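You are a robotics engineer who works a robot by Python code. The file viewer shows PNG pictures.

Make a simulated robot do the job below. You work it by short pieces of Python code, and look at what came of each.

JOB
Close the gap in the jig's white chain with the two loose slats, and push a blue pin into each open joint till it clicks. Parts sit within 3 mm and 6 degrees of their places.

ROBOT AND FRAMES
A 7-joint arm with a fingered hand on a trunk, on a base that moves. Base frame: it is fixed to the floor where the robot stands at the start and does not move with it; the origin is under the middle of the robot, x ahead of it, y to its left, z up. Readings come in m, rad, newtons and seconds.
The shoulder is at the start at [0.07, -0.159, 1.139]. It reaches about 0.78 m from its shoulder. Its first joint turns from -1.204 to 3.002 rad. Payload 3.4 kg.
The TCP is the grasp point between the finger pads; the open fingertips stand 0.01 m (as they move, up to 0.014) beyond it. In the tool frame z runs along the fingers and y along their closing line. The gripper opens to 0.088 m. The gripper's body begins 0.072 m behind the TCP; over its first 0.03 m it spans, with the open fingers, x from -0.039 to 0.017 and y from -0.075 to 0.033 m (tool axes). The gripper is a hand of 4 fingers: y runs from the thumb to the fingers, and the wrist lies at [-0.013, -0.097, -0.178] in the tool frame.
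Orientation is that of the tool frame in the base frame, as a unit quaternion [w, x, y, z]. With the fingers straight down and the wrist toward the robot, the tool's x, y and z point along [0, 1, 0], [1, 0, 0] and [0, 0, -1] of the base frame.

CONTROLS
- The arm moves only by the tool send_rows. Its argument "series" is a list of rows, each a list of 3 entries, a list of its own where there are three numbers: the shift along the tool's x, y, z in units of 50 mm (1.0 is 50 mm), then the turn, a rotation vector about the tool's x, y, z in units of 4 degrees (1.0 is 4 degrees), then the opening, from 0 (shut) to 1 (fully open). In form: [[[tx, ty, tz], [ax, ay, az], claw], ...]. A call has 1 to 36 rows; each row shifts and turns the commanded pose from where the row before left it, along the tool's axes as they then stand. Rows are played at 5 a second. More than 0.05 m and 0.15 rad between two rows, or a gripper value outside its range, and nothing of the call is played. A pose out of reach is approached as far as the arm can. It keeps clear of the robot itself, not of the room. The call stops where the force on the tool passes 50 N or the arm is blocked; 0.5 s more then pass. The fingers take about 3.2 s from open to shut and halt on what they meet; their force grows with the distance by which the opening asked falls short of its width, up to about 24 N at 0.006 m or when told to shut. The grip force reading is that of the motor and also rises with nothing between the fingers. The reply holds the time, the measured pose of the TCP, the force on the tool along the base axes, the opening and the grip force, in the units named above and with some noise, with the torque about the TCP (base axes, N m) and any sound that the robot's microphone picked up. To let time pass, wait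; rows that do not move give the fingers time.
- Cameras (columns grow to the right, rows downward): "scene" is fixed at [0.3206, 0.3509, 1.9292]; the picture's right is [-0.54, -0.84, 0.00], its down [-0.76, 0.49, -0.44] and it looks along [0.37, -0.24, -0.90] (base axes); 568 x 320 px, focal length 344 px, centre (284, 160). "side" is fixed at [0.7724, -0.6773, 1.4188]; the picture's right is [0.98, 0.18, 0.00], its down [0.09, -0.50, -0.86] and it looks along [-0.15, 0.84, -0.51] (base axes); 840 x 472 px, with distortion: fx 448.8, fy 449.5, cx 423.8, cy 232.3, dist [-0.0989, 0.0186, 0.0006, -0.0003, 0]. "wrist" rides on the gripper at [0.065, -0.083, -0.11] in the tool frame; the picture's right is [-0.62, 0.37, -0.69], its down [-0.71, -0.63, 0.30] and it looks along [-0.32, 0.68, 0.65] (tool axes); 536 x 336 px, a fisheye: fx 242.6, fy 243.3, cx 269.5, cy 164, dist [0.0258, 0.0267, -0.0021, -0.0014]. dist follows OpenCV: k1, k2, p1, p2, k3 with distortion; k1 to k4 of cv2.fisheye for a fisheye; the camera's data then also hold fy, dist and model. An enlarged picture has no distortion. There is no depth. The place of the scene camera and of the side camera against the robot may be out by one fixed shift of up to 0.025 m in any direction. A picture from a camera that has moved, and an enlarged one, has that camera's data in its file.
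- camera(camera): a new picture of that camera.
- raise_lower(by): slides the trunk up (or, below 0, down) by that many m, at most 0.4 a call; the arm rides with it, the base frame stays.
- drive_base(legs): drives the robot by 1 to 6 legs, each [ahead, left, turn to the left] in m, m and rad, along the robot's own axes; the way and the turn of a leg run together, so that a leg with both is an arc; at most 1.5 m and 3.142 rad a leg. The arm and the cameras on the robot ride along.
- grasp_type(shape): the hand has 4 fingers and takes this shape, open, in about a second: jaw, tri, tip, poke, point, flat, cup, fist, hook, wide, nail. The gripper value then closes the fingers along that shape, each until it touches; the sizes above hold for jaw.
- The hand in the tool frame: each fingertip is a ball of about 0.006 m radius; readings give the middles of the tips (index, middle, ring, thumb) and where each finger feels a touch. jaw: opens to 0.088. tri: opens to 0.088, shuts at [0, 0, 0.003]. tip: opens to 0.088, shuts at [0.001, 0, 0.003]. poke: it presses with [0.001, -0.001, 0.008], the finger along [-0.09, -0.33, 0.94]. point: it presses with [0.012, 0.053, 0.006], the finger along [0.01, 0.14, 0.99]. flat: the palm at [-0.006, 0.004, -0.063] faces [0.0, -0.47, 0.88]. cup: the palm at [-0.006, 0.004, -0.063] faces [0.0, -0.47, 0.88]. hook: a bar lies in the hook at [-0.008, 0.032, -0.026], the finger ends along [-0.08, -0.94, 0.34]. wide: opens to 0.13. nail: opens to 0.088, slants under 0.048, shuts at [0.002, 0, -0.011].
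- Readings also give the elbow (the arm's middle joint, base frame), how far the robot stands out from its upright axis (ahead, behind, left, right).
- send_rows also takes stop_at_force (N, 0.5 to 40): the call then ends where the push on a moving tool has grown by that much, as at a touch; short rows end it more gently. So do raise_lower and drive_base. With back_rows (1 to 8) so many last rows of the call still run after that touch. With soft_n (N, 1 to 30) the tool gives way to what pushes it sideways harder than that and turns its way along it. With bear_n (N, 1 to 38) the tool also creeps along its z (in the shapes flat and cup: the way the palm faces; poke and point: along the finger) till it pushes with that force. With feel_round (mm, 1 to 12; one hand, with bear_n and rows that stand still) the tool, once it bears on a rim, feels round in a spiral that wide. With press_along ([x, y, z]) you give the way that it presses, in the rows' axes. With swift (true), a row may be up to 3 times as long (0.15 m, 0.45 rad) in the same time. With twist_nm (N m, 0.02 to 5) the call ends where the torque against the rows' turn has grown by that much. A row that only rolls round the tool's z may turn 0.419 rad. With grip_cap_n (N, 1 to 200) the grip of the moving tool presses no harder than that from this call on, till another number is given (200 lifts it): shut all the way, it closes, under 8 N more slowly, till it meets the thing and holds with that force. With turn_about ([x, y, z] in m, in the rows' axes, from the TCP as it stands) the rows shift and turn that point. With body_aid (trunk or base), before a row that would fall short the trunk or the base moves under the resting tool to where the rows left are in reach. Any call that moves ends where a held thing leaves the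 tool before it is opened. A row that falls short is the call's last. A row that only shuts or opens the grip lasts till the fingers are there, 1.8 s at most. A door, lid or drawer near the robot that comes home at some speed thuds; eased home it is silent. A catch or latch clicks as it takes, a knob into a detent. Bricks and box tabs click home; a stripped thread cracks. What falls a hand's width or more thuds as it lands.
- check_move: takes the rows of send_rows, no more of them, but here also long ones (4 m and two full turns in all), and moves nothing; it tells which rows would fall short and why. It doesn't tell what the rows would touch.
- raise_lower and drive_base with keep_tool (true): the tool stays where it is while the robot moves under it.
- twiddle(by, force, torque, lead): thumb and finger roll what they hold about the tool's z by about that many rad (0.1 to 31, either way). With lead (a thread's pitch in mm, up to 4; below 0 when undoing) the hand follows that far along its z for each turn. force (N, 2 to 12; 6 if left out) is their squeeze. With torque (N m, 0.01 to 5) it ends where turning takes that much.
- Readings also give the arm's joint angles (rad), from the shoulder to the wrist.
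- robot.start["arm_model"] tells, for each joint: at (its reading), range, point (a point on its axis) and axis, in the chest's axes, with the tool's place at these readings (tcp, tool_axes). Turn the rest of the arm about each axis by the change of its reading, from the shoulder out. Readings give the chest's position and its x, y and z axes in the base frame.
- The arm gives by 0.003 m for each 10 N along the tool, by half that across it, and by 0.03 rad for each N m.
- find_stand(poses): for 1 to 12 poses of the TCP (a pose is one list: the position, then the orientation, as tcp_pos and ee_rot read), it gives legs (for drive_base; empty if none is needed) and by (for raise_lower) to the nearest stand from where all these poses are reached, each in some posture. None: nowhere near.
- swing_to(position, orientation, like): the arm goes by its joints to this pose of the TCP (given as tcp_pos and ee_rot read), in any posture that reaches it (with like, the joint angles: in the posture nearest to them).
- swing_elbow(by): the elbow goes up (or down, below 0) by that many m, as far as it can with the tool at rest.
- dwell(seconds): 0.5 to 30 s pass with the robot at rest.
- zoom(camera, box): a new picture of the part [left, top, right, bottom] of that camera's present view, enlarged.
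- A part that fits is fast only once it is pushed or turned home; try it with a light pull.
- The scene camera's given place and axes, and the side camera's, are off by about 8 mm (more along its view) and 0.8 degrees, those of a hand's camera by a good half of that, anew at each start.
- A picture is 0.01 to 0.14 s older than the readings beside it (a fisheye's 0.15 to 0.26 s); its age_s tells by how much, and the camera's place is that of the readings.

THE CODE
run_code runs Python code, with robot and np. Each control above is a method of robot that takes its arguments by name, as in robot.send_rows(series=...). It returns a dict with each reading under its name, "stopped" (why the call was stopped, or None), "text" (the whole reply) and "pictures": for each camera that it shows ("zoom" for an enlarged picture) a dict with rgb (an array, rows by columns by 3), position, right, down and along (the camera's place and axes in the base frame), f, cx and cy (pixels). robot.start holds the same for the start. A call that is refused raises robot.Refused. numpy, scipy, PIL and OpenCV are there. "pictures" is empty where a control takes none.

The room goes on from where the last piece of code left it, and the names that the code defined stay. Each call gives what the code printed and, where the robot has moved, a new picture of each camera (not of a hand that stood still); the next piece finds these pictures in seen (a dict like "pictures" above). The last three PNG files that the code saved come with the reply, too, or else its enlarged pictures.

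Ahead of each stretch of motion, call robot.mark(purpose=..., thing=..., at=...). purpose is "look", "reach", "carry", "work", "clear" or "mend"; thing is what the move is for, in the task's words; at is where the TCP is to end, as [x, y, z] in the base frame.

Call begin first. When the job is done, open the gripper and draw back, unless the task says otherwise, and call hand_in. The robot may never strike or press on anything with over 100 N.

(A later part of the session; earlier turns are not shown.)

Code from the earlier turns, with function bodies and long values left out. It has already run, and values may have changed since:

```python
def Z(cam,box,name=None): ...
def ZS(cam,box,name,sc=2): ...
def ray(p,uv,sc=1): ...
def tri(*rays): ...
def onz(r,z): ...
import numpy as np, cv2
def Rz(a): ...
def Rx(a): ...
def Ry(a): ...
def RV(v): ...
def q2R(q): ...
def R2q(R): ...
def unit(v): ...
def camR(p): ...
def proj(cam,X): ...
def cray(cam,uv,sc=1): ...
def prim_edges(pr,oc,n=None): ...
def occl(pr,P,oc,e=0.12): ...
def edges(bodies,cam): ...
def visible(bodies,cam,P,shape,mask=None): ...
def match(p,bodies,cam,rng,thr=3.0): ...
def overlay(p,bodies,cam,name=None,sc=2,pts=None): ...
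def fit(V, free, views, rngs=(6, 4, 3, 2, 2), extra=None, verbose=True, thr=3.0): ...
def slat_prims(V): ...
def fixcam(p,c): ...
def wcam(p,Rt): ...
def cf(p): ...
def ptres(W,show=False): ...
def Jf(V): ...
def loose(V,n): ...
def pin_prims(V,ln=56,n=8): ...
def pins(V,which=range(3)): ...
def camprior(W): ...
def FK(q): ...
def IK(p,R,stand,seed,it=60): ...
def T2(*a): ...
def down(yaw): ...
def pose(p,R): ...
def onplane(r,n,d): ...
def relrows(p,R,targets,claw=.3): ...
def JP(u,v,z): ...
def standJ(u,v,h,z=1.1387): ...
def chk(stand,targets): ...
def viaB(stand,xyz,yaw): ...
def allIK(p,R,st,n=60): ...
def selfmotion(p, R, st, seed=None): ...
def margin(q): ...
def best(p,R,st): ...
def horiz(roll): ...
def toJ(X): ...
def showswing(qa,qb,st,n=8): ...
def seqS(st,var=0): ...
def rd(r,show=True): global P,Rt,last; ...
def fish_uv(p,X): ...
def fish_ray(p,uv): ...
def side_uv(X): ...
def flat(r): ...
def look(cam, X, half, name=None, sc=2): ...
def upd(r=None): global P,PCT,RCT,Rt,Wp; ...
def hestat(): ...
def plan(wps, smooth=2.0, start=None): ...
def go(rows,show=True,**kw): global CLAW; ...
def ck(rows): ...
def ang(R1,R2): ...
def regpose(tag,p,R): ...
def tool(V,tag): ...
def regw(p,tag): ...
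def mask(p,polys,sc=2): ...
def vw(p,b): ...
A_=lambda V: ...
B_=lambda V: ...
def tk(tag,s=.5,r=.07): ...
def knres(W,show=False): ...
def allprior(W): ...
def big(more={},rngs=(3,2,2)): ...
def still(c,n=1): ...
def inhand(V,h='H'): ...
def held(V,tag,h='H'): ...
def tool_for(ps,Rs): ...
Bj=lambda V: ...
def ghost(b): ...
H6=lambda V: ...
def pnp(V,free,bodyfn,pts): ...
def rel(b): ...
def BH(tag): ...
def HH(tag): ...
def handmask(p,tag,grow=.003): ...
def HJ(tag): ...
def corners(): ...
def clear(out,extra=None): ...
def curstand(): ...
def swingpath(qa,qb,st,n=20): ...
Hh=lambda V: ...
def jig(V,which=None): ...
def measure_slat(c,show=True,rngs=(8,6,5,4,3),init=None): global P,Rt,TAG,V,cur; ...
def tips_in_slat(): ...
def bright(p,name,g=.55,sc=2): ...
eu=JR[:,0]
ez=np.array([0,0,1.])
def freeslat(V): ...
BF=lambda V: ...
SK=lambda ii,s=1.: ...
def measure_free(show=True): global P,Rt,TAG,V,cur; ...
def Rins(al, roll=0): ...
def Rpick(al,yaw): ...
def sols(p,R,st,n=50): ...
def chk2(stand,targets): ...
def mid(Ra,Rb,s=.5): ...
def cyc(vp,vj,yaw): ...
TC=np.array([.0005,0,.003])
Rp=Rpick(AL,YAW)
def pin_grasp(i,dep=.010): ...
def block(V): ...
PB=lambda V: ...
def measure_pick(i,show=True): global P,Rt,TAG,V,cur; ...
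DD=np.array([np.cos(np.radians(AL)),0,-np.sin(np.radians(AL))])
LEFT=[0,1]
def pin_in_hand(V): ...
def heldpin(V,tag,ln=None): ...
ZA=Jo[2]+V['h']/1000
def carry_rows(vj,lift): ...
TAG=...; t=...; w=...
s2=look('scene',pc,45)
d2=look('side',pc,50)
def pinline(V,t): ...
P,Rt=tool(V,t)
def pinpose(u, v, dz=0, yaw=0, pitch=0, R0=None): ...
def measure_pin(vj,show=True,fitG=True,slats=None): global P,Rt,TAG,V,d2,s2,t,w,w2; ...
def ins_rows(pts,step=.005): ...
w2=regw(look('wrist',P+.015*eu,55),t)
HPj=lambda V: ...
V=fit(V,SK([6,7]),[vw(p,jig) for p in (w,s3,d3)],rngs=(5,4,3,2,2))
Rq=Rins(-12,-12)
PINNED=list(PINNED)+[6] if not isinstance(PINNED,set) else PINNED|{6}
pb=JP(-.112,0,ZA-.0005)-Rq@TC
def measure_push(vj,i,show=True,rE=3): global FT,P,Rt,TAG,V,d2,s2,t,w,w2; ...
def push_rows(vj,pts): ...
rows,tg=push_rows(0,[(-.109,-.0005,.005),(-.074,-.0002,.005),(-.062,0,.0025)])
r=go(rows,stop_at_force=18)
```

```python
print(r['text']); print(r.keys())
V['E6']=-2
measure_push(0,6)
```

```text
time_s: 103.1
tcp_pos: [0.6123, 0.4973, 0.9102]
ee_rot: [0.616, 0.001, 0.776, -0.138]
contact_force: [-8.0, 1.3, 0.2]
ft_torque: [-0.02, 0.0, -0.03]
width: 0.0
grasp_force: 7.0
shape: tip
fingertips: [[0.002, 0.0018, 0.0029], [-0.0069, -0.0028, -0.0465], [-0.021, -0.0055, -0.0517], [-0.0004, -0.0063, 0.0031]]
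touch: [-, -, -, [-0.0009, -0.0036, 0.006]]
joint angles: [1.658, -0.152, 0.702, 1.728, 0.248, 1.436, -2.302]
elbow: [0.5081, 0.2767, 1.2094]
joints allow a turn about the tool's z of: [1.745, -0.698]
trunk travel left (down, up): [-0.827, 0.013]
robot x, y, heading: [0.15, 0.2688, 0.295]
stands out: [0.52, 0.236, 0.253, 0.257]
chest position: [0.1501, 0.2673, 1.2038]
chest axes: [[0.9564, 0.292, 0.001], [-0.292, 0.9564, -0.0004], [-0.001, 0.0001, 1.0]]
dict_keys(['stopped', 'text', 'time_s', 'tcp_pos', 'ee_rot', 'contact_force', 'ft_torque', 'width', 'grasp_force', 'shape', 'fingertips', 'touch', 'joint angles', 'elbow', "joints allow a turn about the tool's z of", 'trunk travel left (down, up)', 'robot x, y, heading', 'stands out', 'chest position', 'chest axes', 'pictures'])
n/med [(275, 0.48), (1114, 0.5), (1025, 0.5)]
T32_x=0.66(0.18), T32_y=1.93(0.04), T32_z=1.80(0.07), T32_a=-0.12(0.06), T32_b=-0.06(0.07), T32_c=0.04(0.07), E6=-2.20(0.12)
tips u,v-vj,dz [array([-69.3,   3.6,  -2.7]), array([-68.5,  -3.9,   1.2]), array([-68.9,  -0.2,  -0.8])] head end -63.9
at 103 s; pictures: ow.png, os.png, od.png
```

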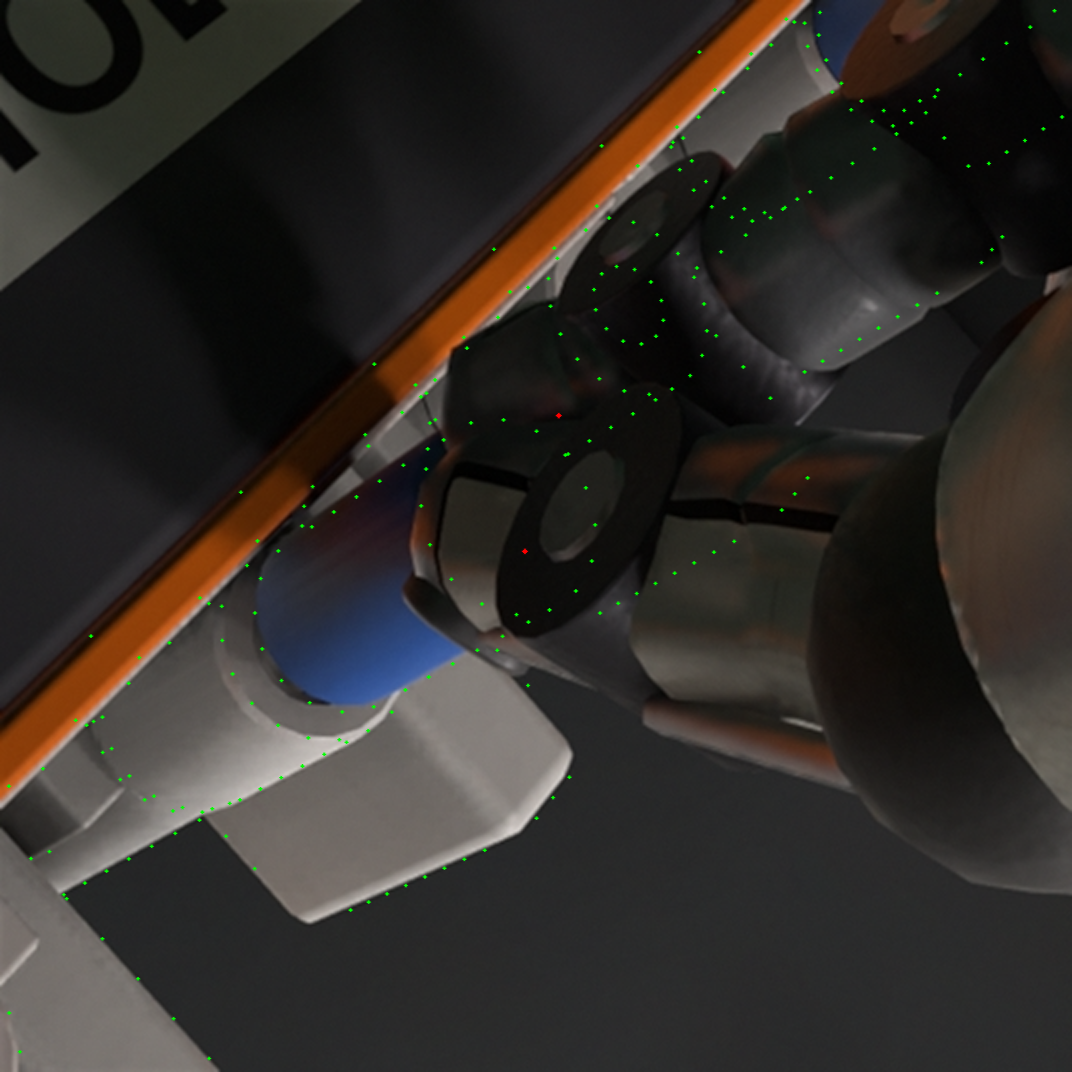

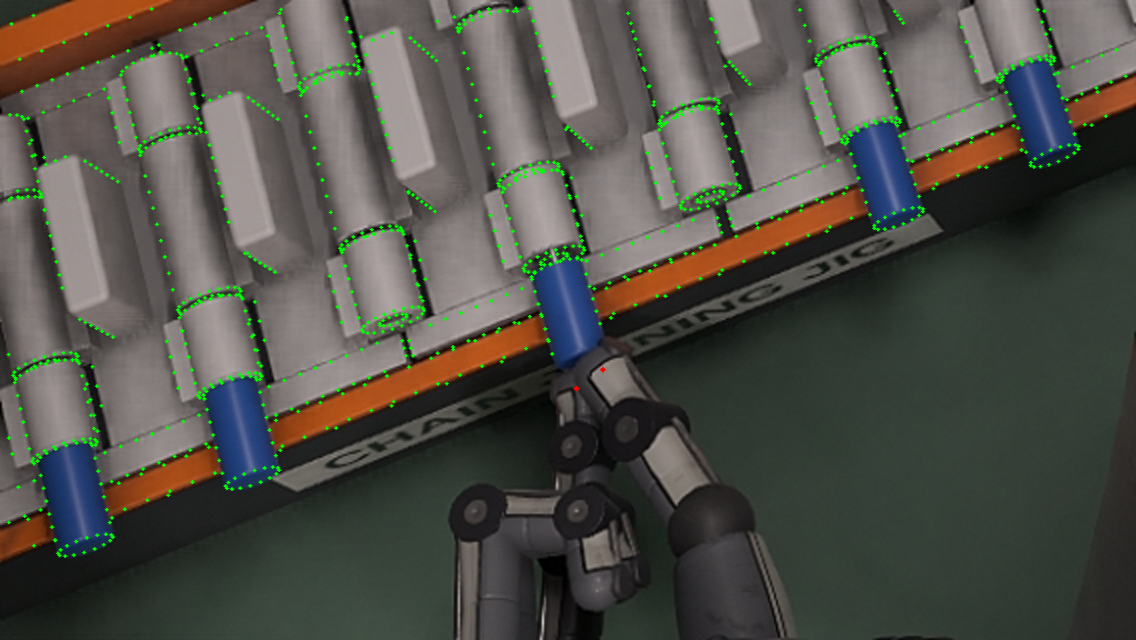

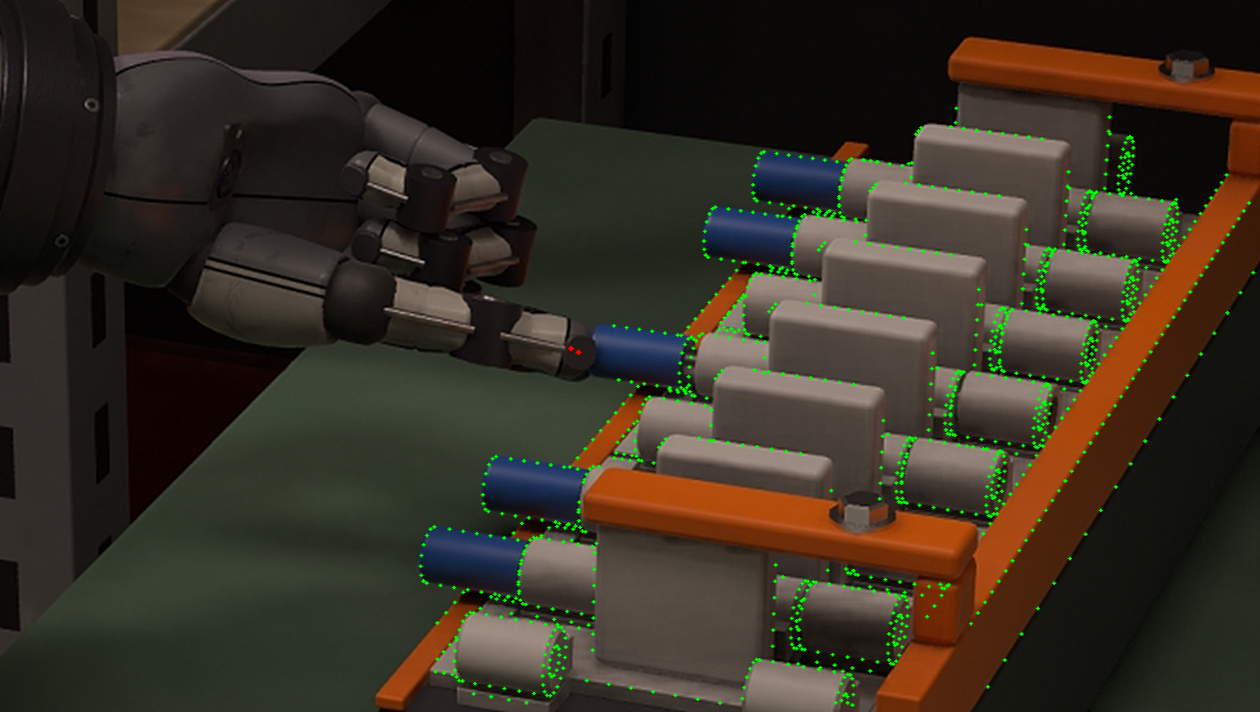

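```python
rows=relrows(P,Rt,[(P+eu*.002*k,Rt) for k in range(1,6)],0)
r=go(rows,stop_at_force=16)
```

```text
time_s: 104.7
tcp_pos: [0.6171, 0.4967, 0.9115]
contact_force: [-16.3, 2.3, 0.7]
ft_torque: [0.02, -0.01, -0.07]
width: 0.0
grasp_force: 7.3
fingertips: [[0.0024, 0.0028, 0.0033], [-0.0069, -0.0028, -0.0465], [-0.021, -0.0055, -0.0517], [0.0003, -0.005, 0.0026]]
touch: [-, -, -, [-0.0015, -0.0036, 0.0062]]
joint angles: [1.665, -0.145, 0.696, 1.723, 0.244, 1.414, -2.299]
elbow: [0.5092, 0.2725, 1.2083]
joints allow a turn about the tool's z of: [1.745, -0.698]
heard: snap
stopped: None | P [0.615  0.4969 0.9108] jig [-0.0698  0.      0.9108]
at 105 s; pictures: scene, wrist, side
```

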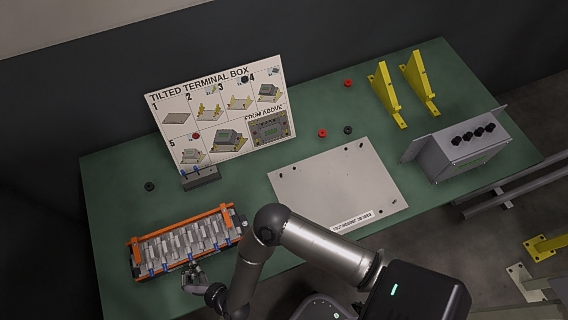

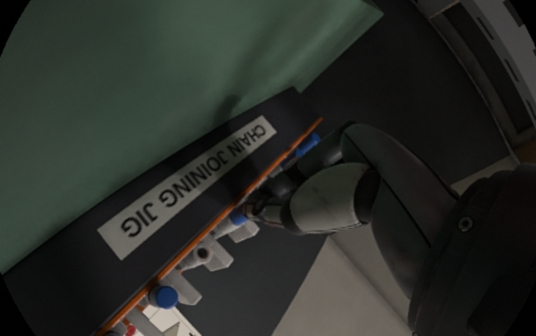

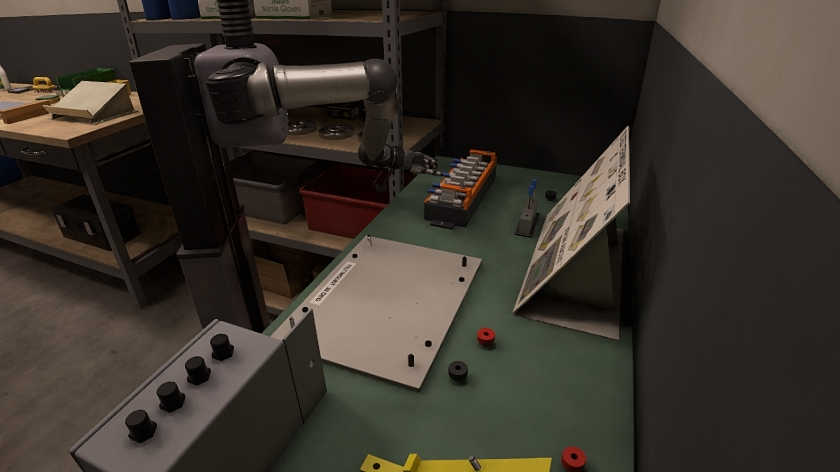

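```python
V['E6']=0; V['S6x']=1
measure_push(0,6,show=False)
s3=look('scene',JP(-.01,0,ZA),45); d3=look('side',JP(-.01,0,ZA),45); handmask(s3,t); handmask(d3,t)
V=fit(V,{**SK([2,3,6,7]),'E6':2},[vw(p,jig) for p in (w,s3,d3)],rngs=(5,4,3,2,2))
bright(w2,'ow.png',.8); bright(s3,'os.png',.8); bright(d3,'od.png',.8,1.5)
```

```text
n/med [(273, 0.49), (1113, 0.5), (1043, 0.5)]
T33_x=2.65(0.18), T33_y=2.34(0.04), T33_z=1.76(0.07), T33_a=-0.16(0.06), T33_b=-0.13(0.07), T33_c=0.01(0.07), E6=0.01(0.13)
tips u,v-vj,dz [array([-64.9,   4.9,  -3. ]), array([-65.1,  -2.3,   0.8]), array([-65. ,   1.3,  -1.1])] head end -60.3
n/med [(272, 0.49), (1423, 0.26), (1028, 0.5)]
S2x=0.21(0.05), S2y=-0.14(0.04), S2t=-0.00(0.05), S3x=0.28(0.04), S3y=-0.05(0.05), S3t=0.14(0.09), S6x=1.10(0.05), S6y=0.74(0.05), S6t=0.08(0.08), S7x=0.69(0.04), S7y=0.46(0.04), S7t=-0.84(0.07), E6=-0.38(0.13)
at 105 s; pictures: ow.png, os.png, od.png
```

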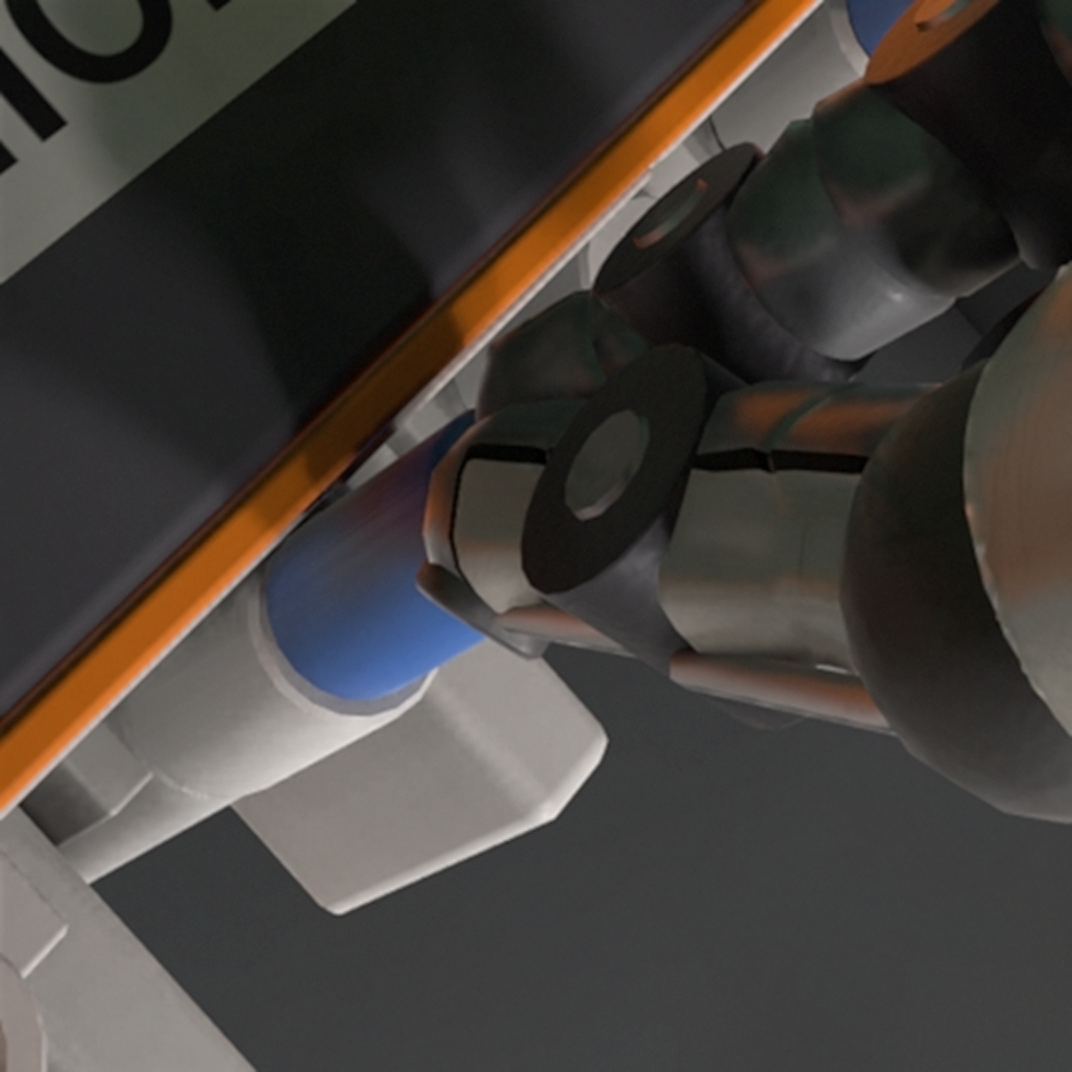

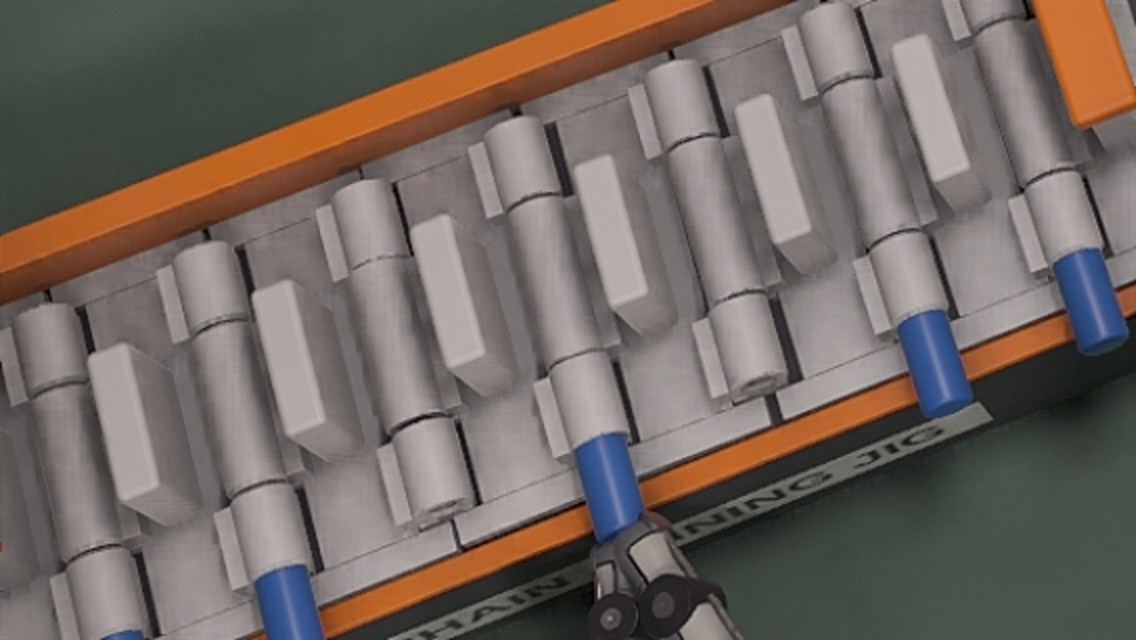

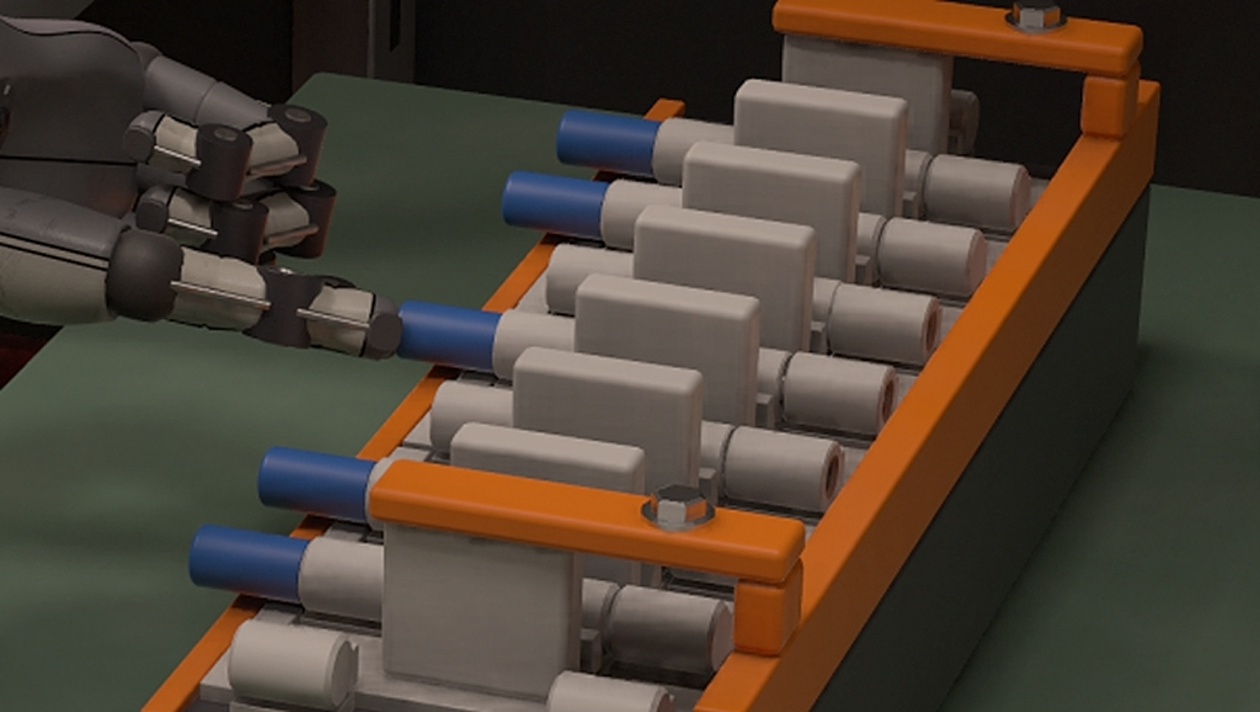

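```python
V['E6']=0
def topin_rows(i,vj,ucmd):
    Pc=JP(ucmd,vj,ZA)-Rt@np.array([.0007,-.0017,.0031]); g=pin_grasp(i); pre=g+.022*ez-.012*Rp[:,2]; v1=toJ(g)[1]
    return plan([(JP(-.082,vj,ZA+.003),Rt,0,.015),(JP(-.085,vj-.005,.975),mid(Rt,Rp,.2),.1,.025,.12),(JP(.02,(vj+v1)/2,1.025),mid(Rt,Rp,.58),.25,.035,.12),(JP(.14,v1+.004,1.015),mid(Rt,Rp,.9),.3,.03,.12),(pre,Rp,.3,.018,.08)],start=(Pc,Rt))
print(LEFT,toJ(pin_grasp(1)),toJ(pin_grasp(1)+.022*ez-.012*Rp[:,2]))
rows,out=topin_rows(1,0,-.052); ck(rows); clear(out)
for p,R,c in out: print(toJ(p).round(3),c.__round__(2))
```

```text
[0, 1] [ 0.1977 -0.095   0.9492] [ 0.1941 -0.1027  0.9796]
29 rows: every row is in reach
{'card': (0.077, 28), 'pins': (0.013, 28), 'clamp': (0.075, 20), 'shelf': (0.092, 5), 'table': (0.017, 0), 'wall': (0.214, 28)}
[-0.059  0.002  0.913] 0.0
[-0.069  0.001  0.914] 0.0
[-0.079 -0.     0.919] 0.01
[-0.083 -0.001  0.929] 0.02
[-0.083 -0.002  0.942] 0.05
[-0.084 -0.003  0.955] 0.07
[-0.084 -0.005  0.967] 0.09
[-0.079 -0.007  0.976] 0.11
[-0.069 -0.012  0.983] 0.12
[-0.057 -0.016  0.988] 0.14
[-0.046 -0.021  0.994] 0.16
[-0.034 -0.026  0.999] 0.17
[-0.022 -0.03   1.005] 0.19
[-0.011 -0.035  1.01 ] 0.21
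[ 0.001 -0.04   1.016] 0.22
[ 0.013 -0.044  1.021] 0.24
[ 0.026 -0.05   1.024] 0.25
[ 0.041 -0.055  1.023] 0.26
[ 0.057 -0.061  1.022] 0.27
[ 0.073 -0.067  1.021] 0.27
[ 0.088 -0.072  1.019] 0.28
[ 0.104 -0.078  1.018] 0.29
[ 0.12  -0.084  1.017] 0.29
[ 0.136 -0.089  1.014] 0.3
[ 0.151 -0.093  1.008] 0.3
[ 0.165 -0.096  0.999] 0.3
[ 0.18  -0.1    0.989] 0.3
[ 0.19  -0.102  0.982] 0.3
[ 0.194 -0.103  0.98 ] 0.3
at 105 s; pictures: scene, wrist, side
```

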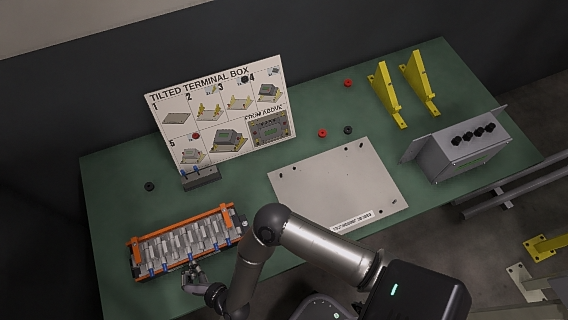

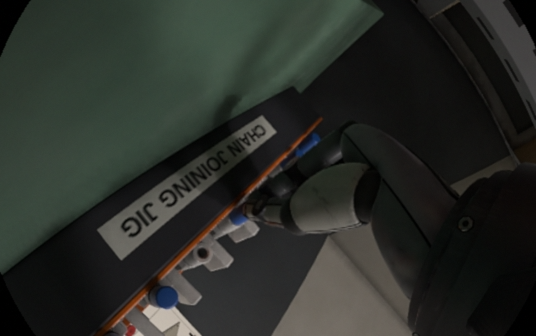

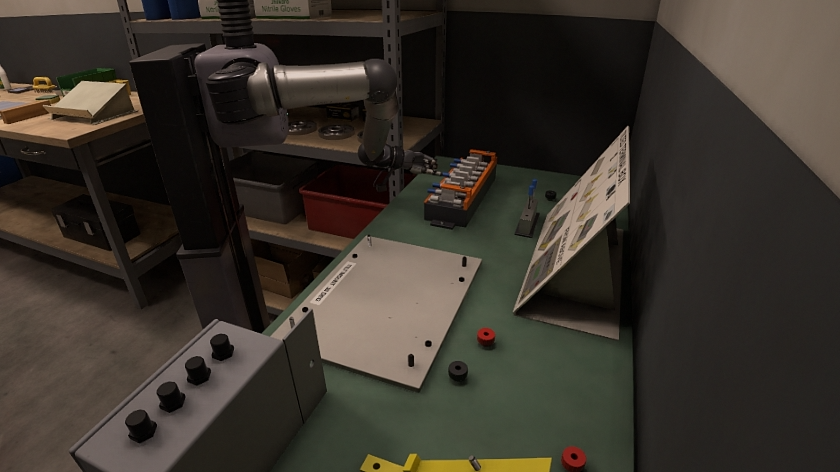

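```python
robot.mark(purpose='reach',thing='second blue pin',at=[float(x) for x in pin_grasp(1)])
r=go(rows+still(.3,2))
measure_pick(1)
```

```text
time_s: 111.8
tcp_pos: [0.852, 0.3435, 0.9784]
contact_force: [0.8, -0.1, 0.6]
mean force: [0.22, 0.21, 0.16]
ft_torque: [-0.02, 0.01, 0.02]
width: 0.0242
grasp_force: 0.1
fingertips: [[0.0002, 0.0191, 0.0037], [-0.0079, -0.0033, -0.0389], [-0.0204, -0.0058, -0.0477], [-0.0006, -0.0186, 0.003]]
joint angles: [1.321, 0.684, 1.595, 1.433, 0.45, 0.955, -0.791]
elbow: [0.5276, 0.0572, 1.1437]
joints allow a turn about the tool's z of: [1.571, -2.443]
stopped: None | P [0.852  0.3449 0.9789] jig [ 0.191  -0.1061  0.9789]
n/med [(124, 0.24)]
T34_x=0.65(0.31), T34_y=0.56(0.10), T34_z=-1.02(0.43), T34_a=0.06(0.08), T34_b=0.00(0.09), T34_c=0.00(0.09)
grip point - nominal tip centre: along pin, y, across [28.92  1.25 11.49]  tips across [0.27, -0.79]
at 112 s; pictures: scene, wrist, side, a.png, b.png
```

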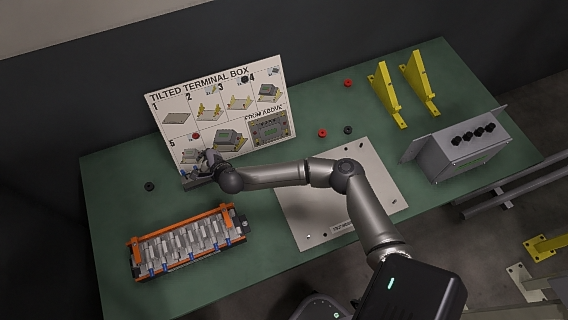

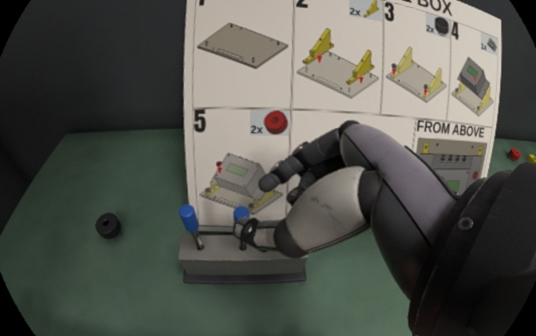

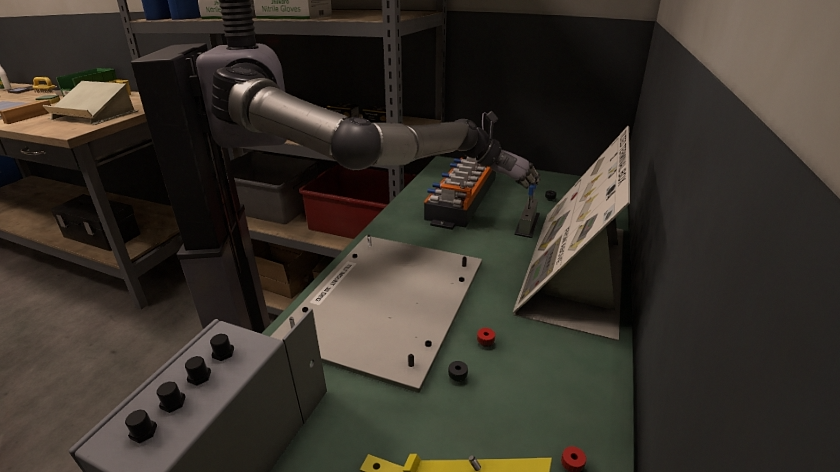

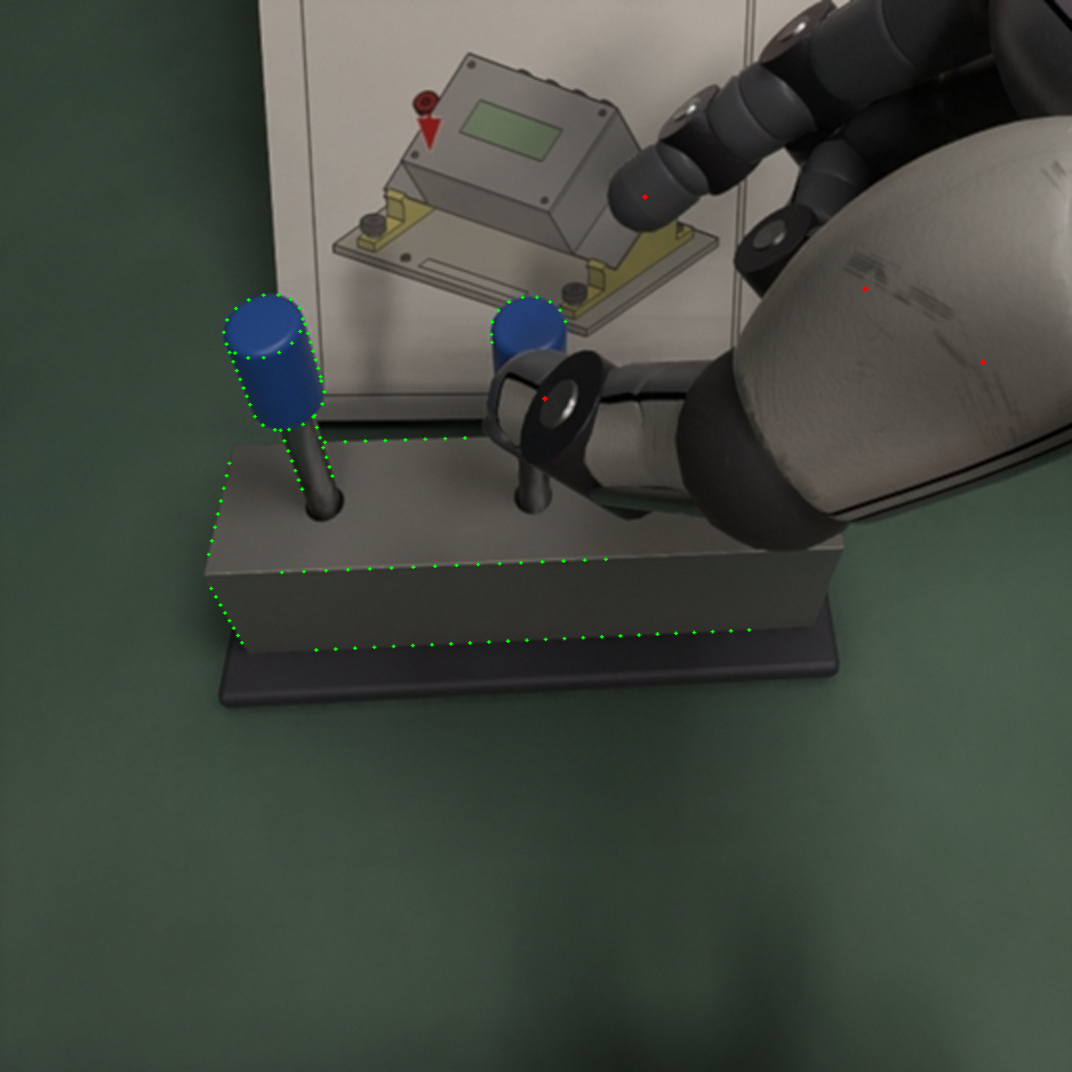

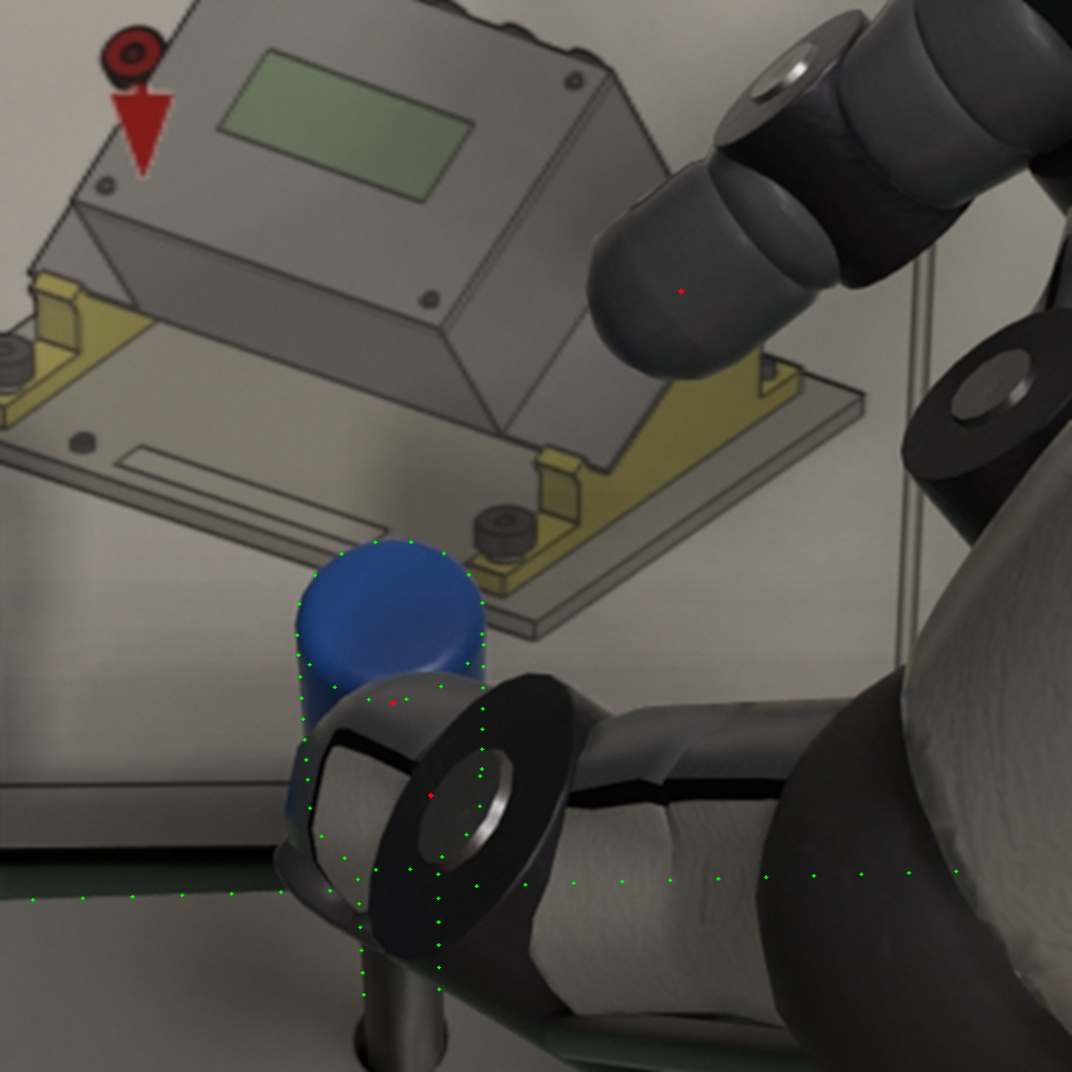

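```python
def descend(i):
    g=pin_grasp(i)+Rp@DD*.0006
    rows,out=plan([(g+.008*ez-.001*Rp@DD,Rp,.25,.009),(g,Rp,.22,.005)]); 
    return go(rows+still(.22,2))
r=descend(1)
measure_pick(1)
```

```text
time_s: 113.7
tcp_pos: [0.8608, 0.3532, 0.95]
contact_force: [-0.5, -0.4, 0.0]
mean force: [0.09, -0.26, 0.39]
ft_torque: [0.05, 0.01, 0.01]
width: 0.0203
grasp_force: 0.0
fingertips: [[0.0005, 0.0156, 0.0046], [-0.0085, -0.0035, -0.0404], [-0.0204, -0.0058, -0.0477], [-0.0006, -0.0173, 0.0025]]
joint angles: [1.285, 0.614, 1.571, 1.314, 0.41, 0.888, -0.757]
elbow: [0.5284, 0.0745, 1.1342]
joints allow a turn about the tool's z of: [1.396, -1.047]
stopped: None | P [0.8617 0.3528 0.9484] jig [ 0.199  -0.0965  0.9484]
n/med [(112, 0.24)]
T35_x=0.70(0.25), T35_y=2.16(0.06), T35_z=0.42(0.39), T35_a=0.05(0.08), T35_b=0.00(0.09), T35_c=0.02(0.10)
grip point - nominal tip centre: along pin, y, across [-0.35 -1.15 -1.39]  tips across [1.11, -1.14]
at 114 s; pictures: scene, wrist, side, a.png, b.png
```

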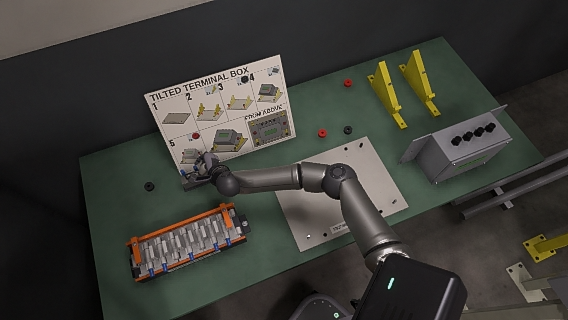

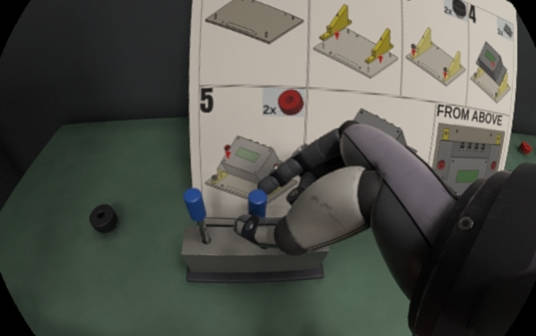

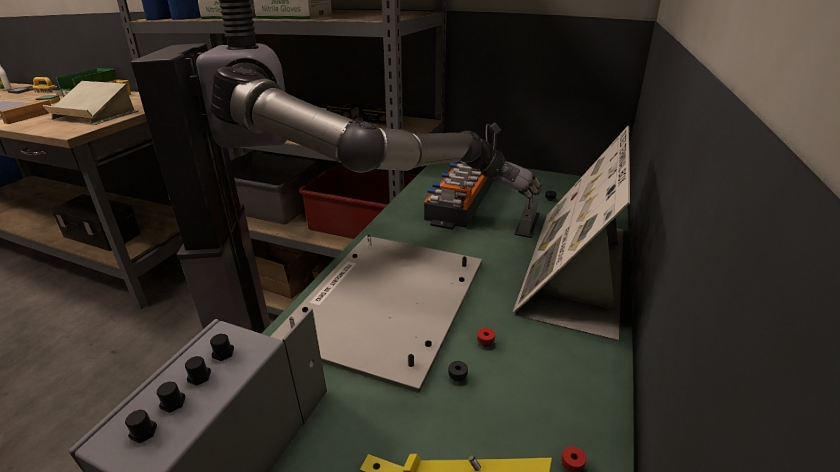

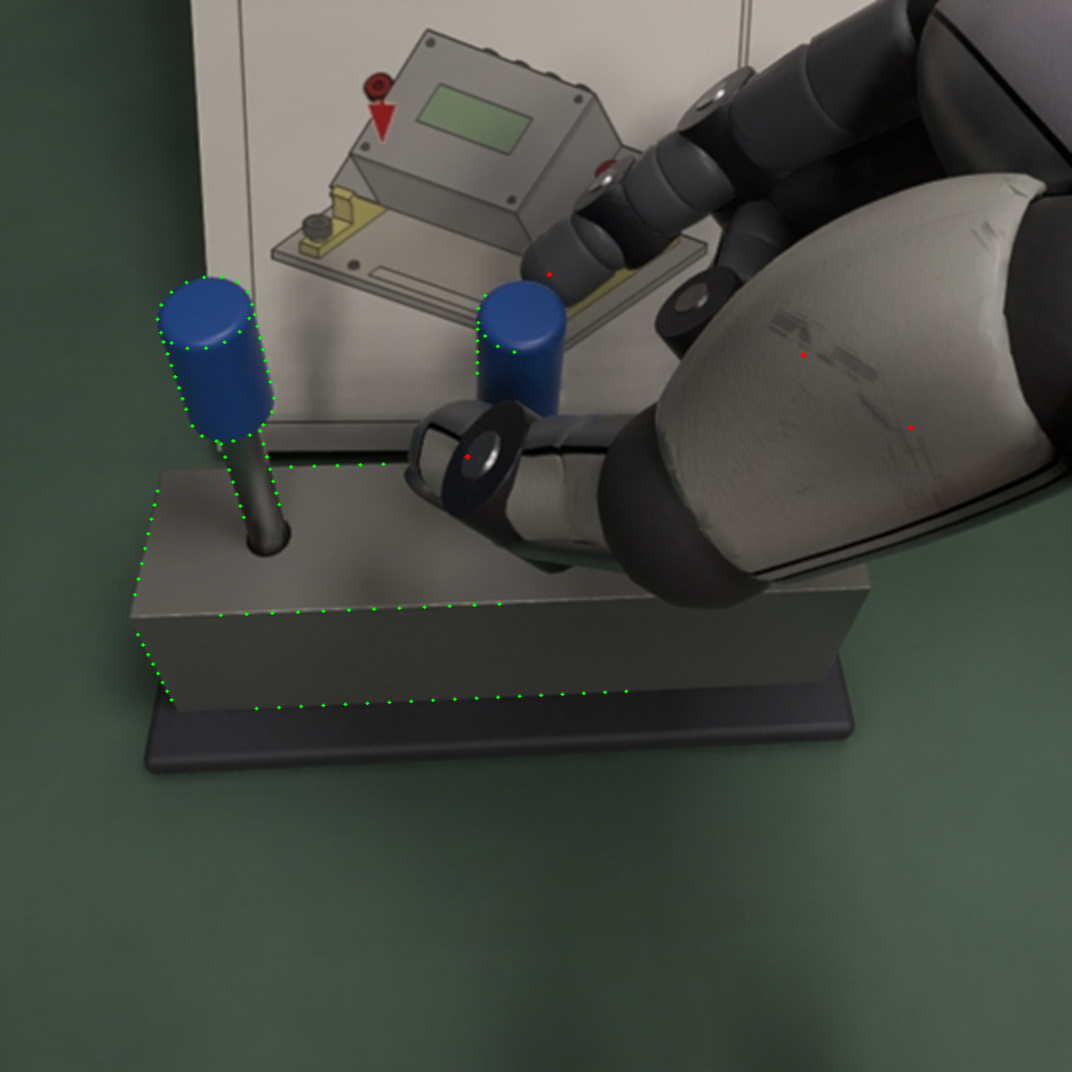

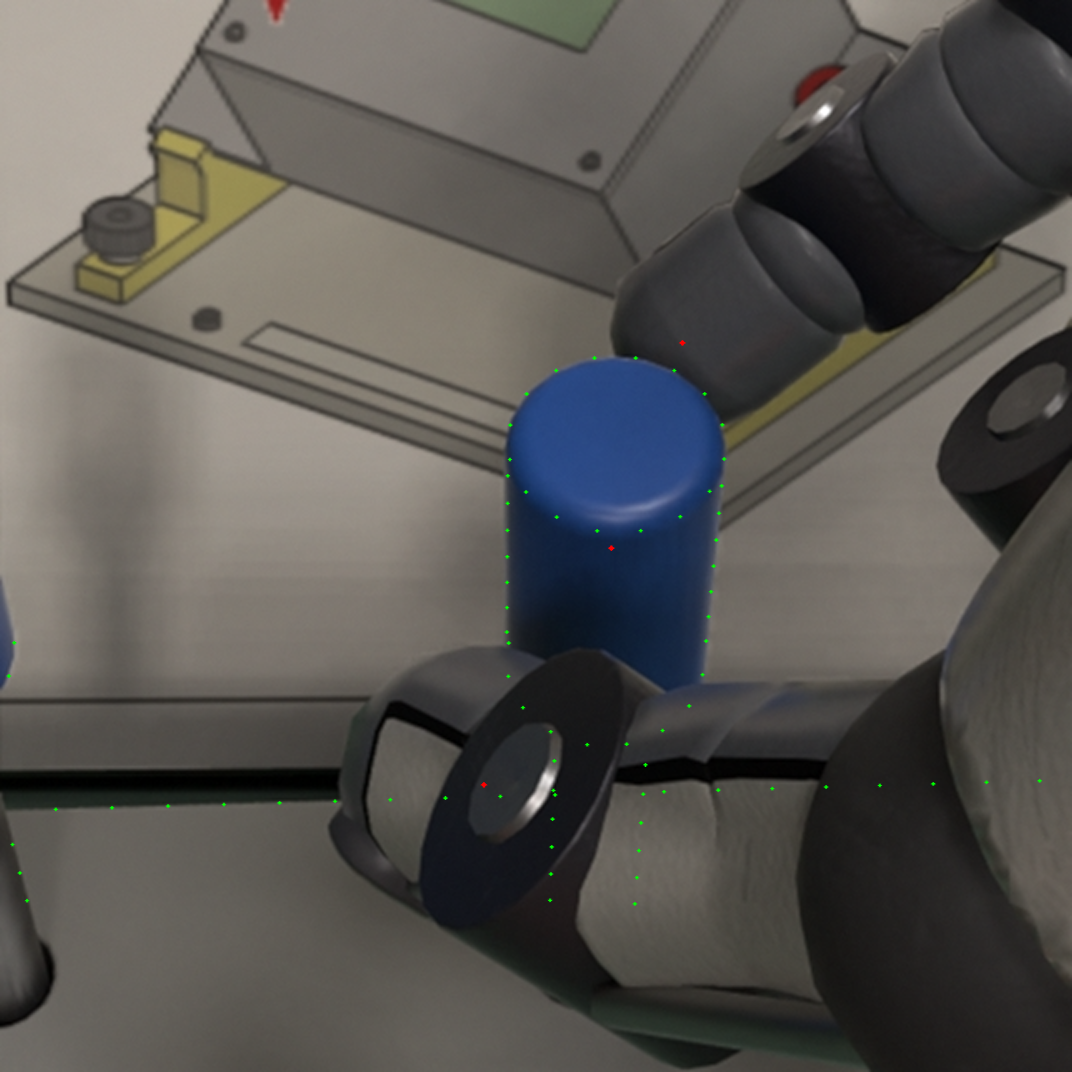

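```python
rows=relrows(P,Rt,[(P+Rt@(DD*-.0008+np.array([0,-.0005,0])),Rt)],.2)+still(0,3)
r=go(rows,grip_cap_n=7)
measure_pick(1)
```

```text
time_s: 115.5
tcp_pos: [0.861, 0.3522, 0.949]
contact_force: [0.4, 0.5, 0.0]
mean force: [0.13, -0.09, 0.4]
ft_torque: [-0.02, 0.01, -0.04]
width: 0.0116
grasp_force: 7.3
fingertips: [[0.001, 0.0089, 0.0026], [-0.0069, -0.0028, -0.0472], [-0.0213, -0.0049, -0.0532], [-0.0005, -0.0112, 0.0016]]
touch: [[0.0018, 0.0048, 0.003], -, -, [0.0, -0.0063, 0.0018]]
joint angles: [1.283, 0.618, 1.571, 1.323, 0.407, 0.892, -0.752]
elbow: [0.5301, 0.0718, 1.1333]
joints allow a turn about the tool's z of: [1.396, -1.047]
stopped: None | P [0.8614 0.3522 0.9474] jig [ 0.1989 -0.0971  0.9474]
n/med [(107, 0.25)]
T36_x=-0.84(0.29), T36_y=2.34(0.08), T36_z=1.77(0.44), T36_a=0.08(0.08), T36_b=0.02(0.09), T36_c=-0.01(0.10)
grip point - nominal tip centre: along pin, y, across [ 0.01  0.09 -0.02]  tips across [0.08, -1.69]
at 116 s; pictures: scene, wrist, side, a.png, b.png
```

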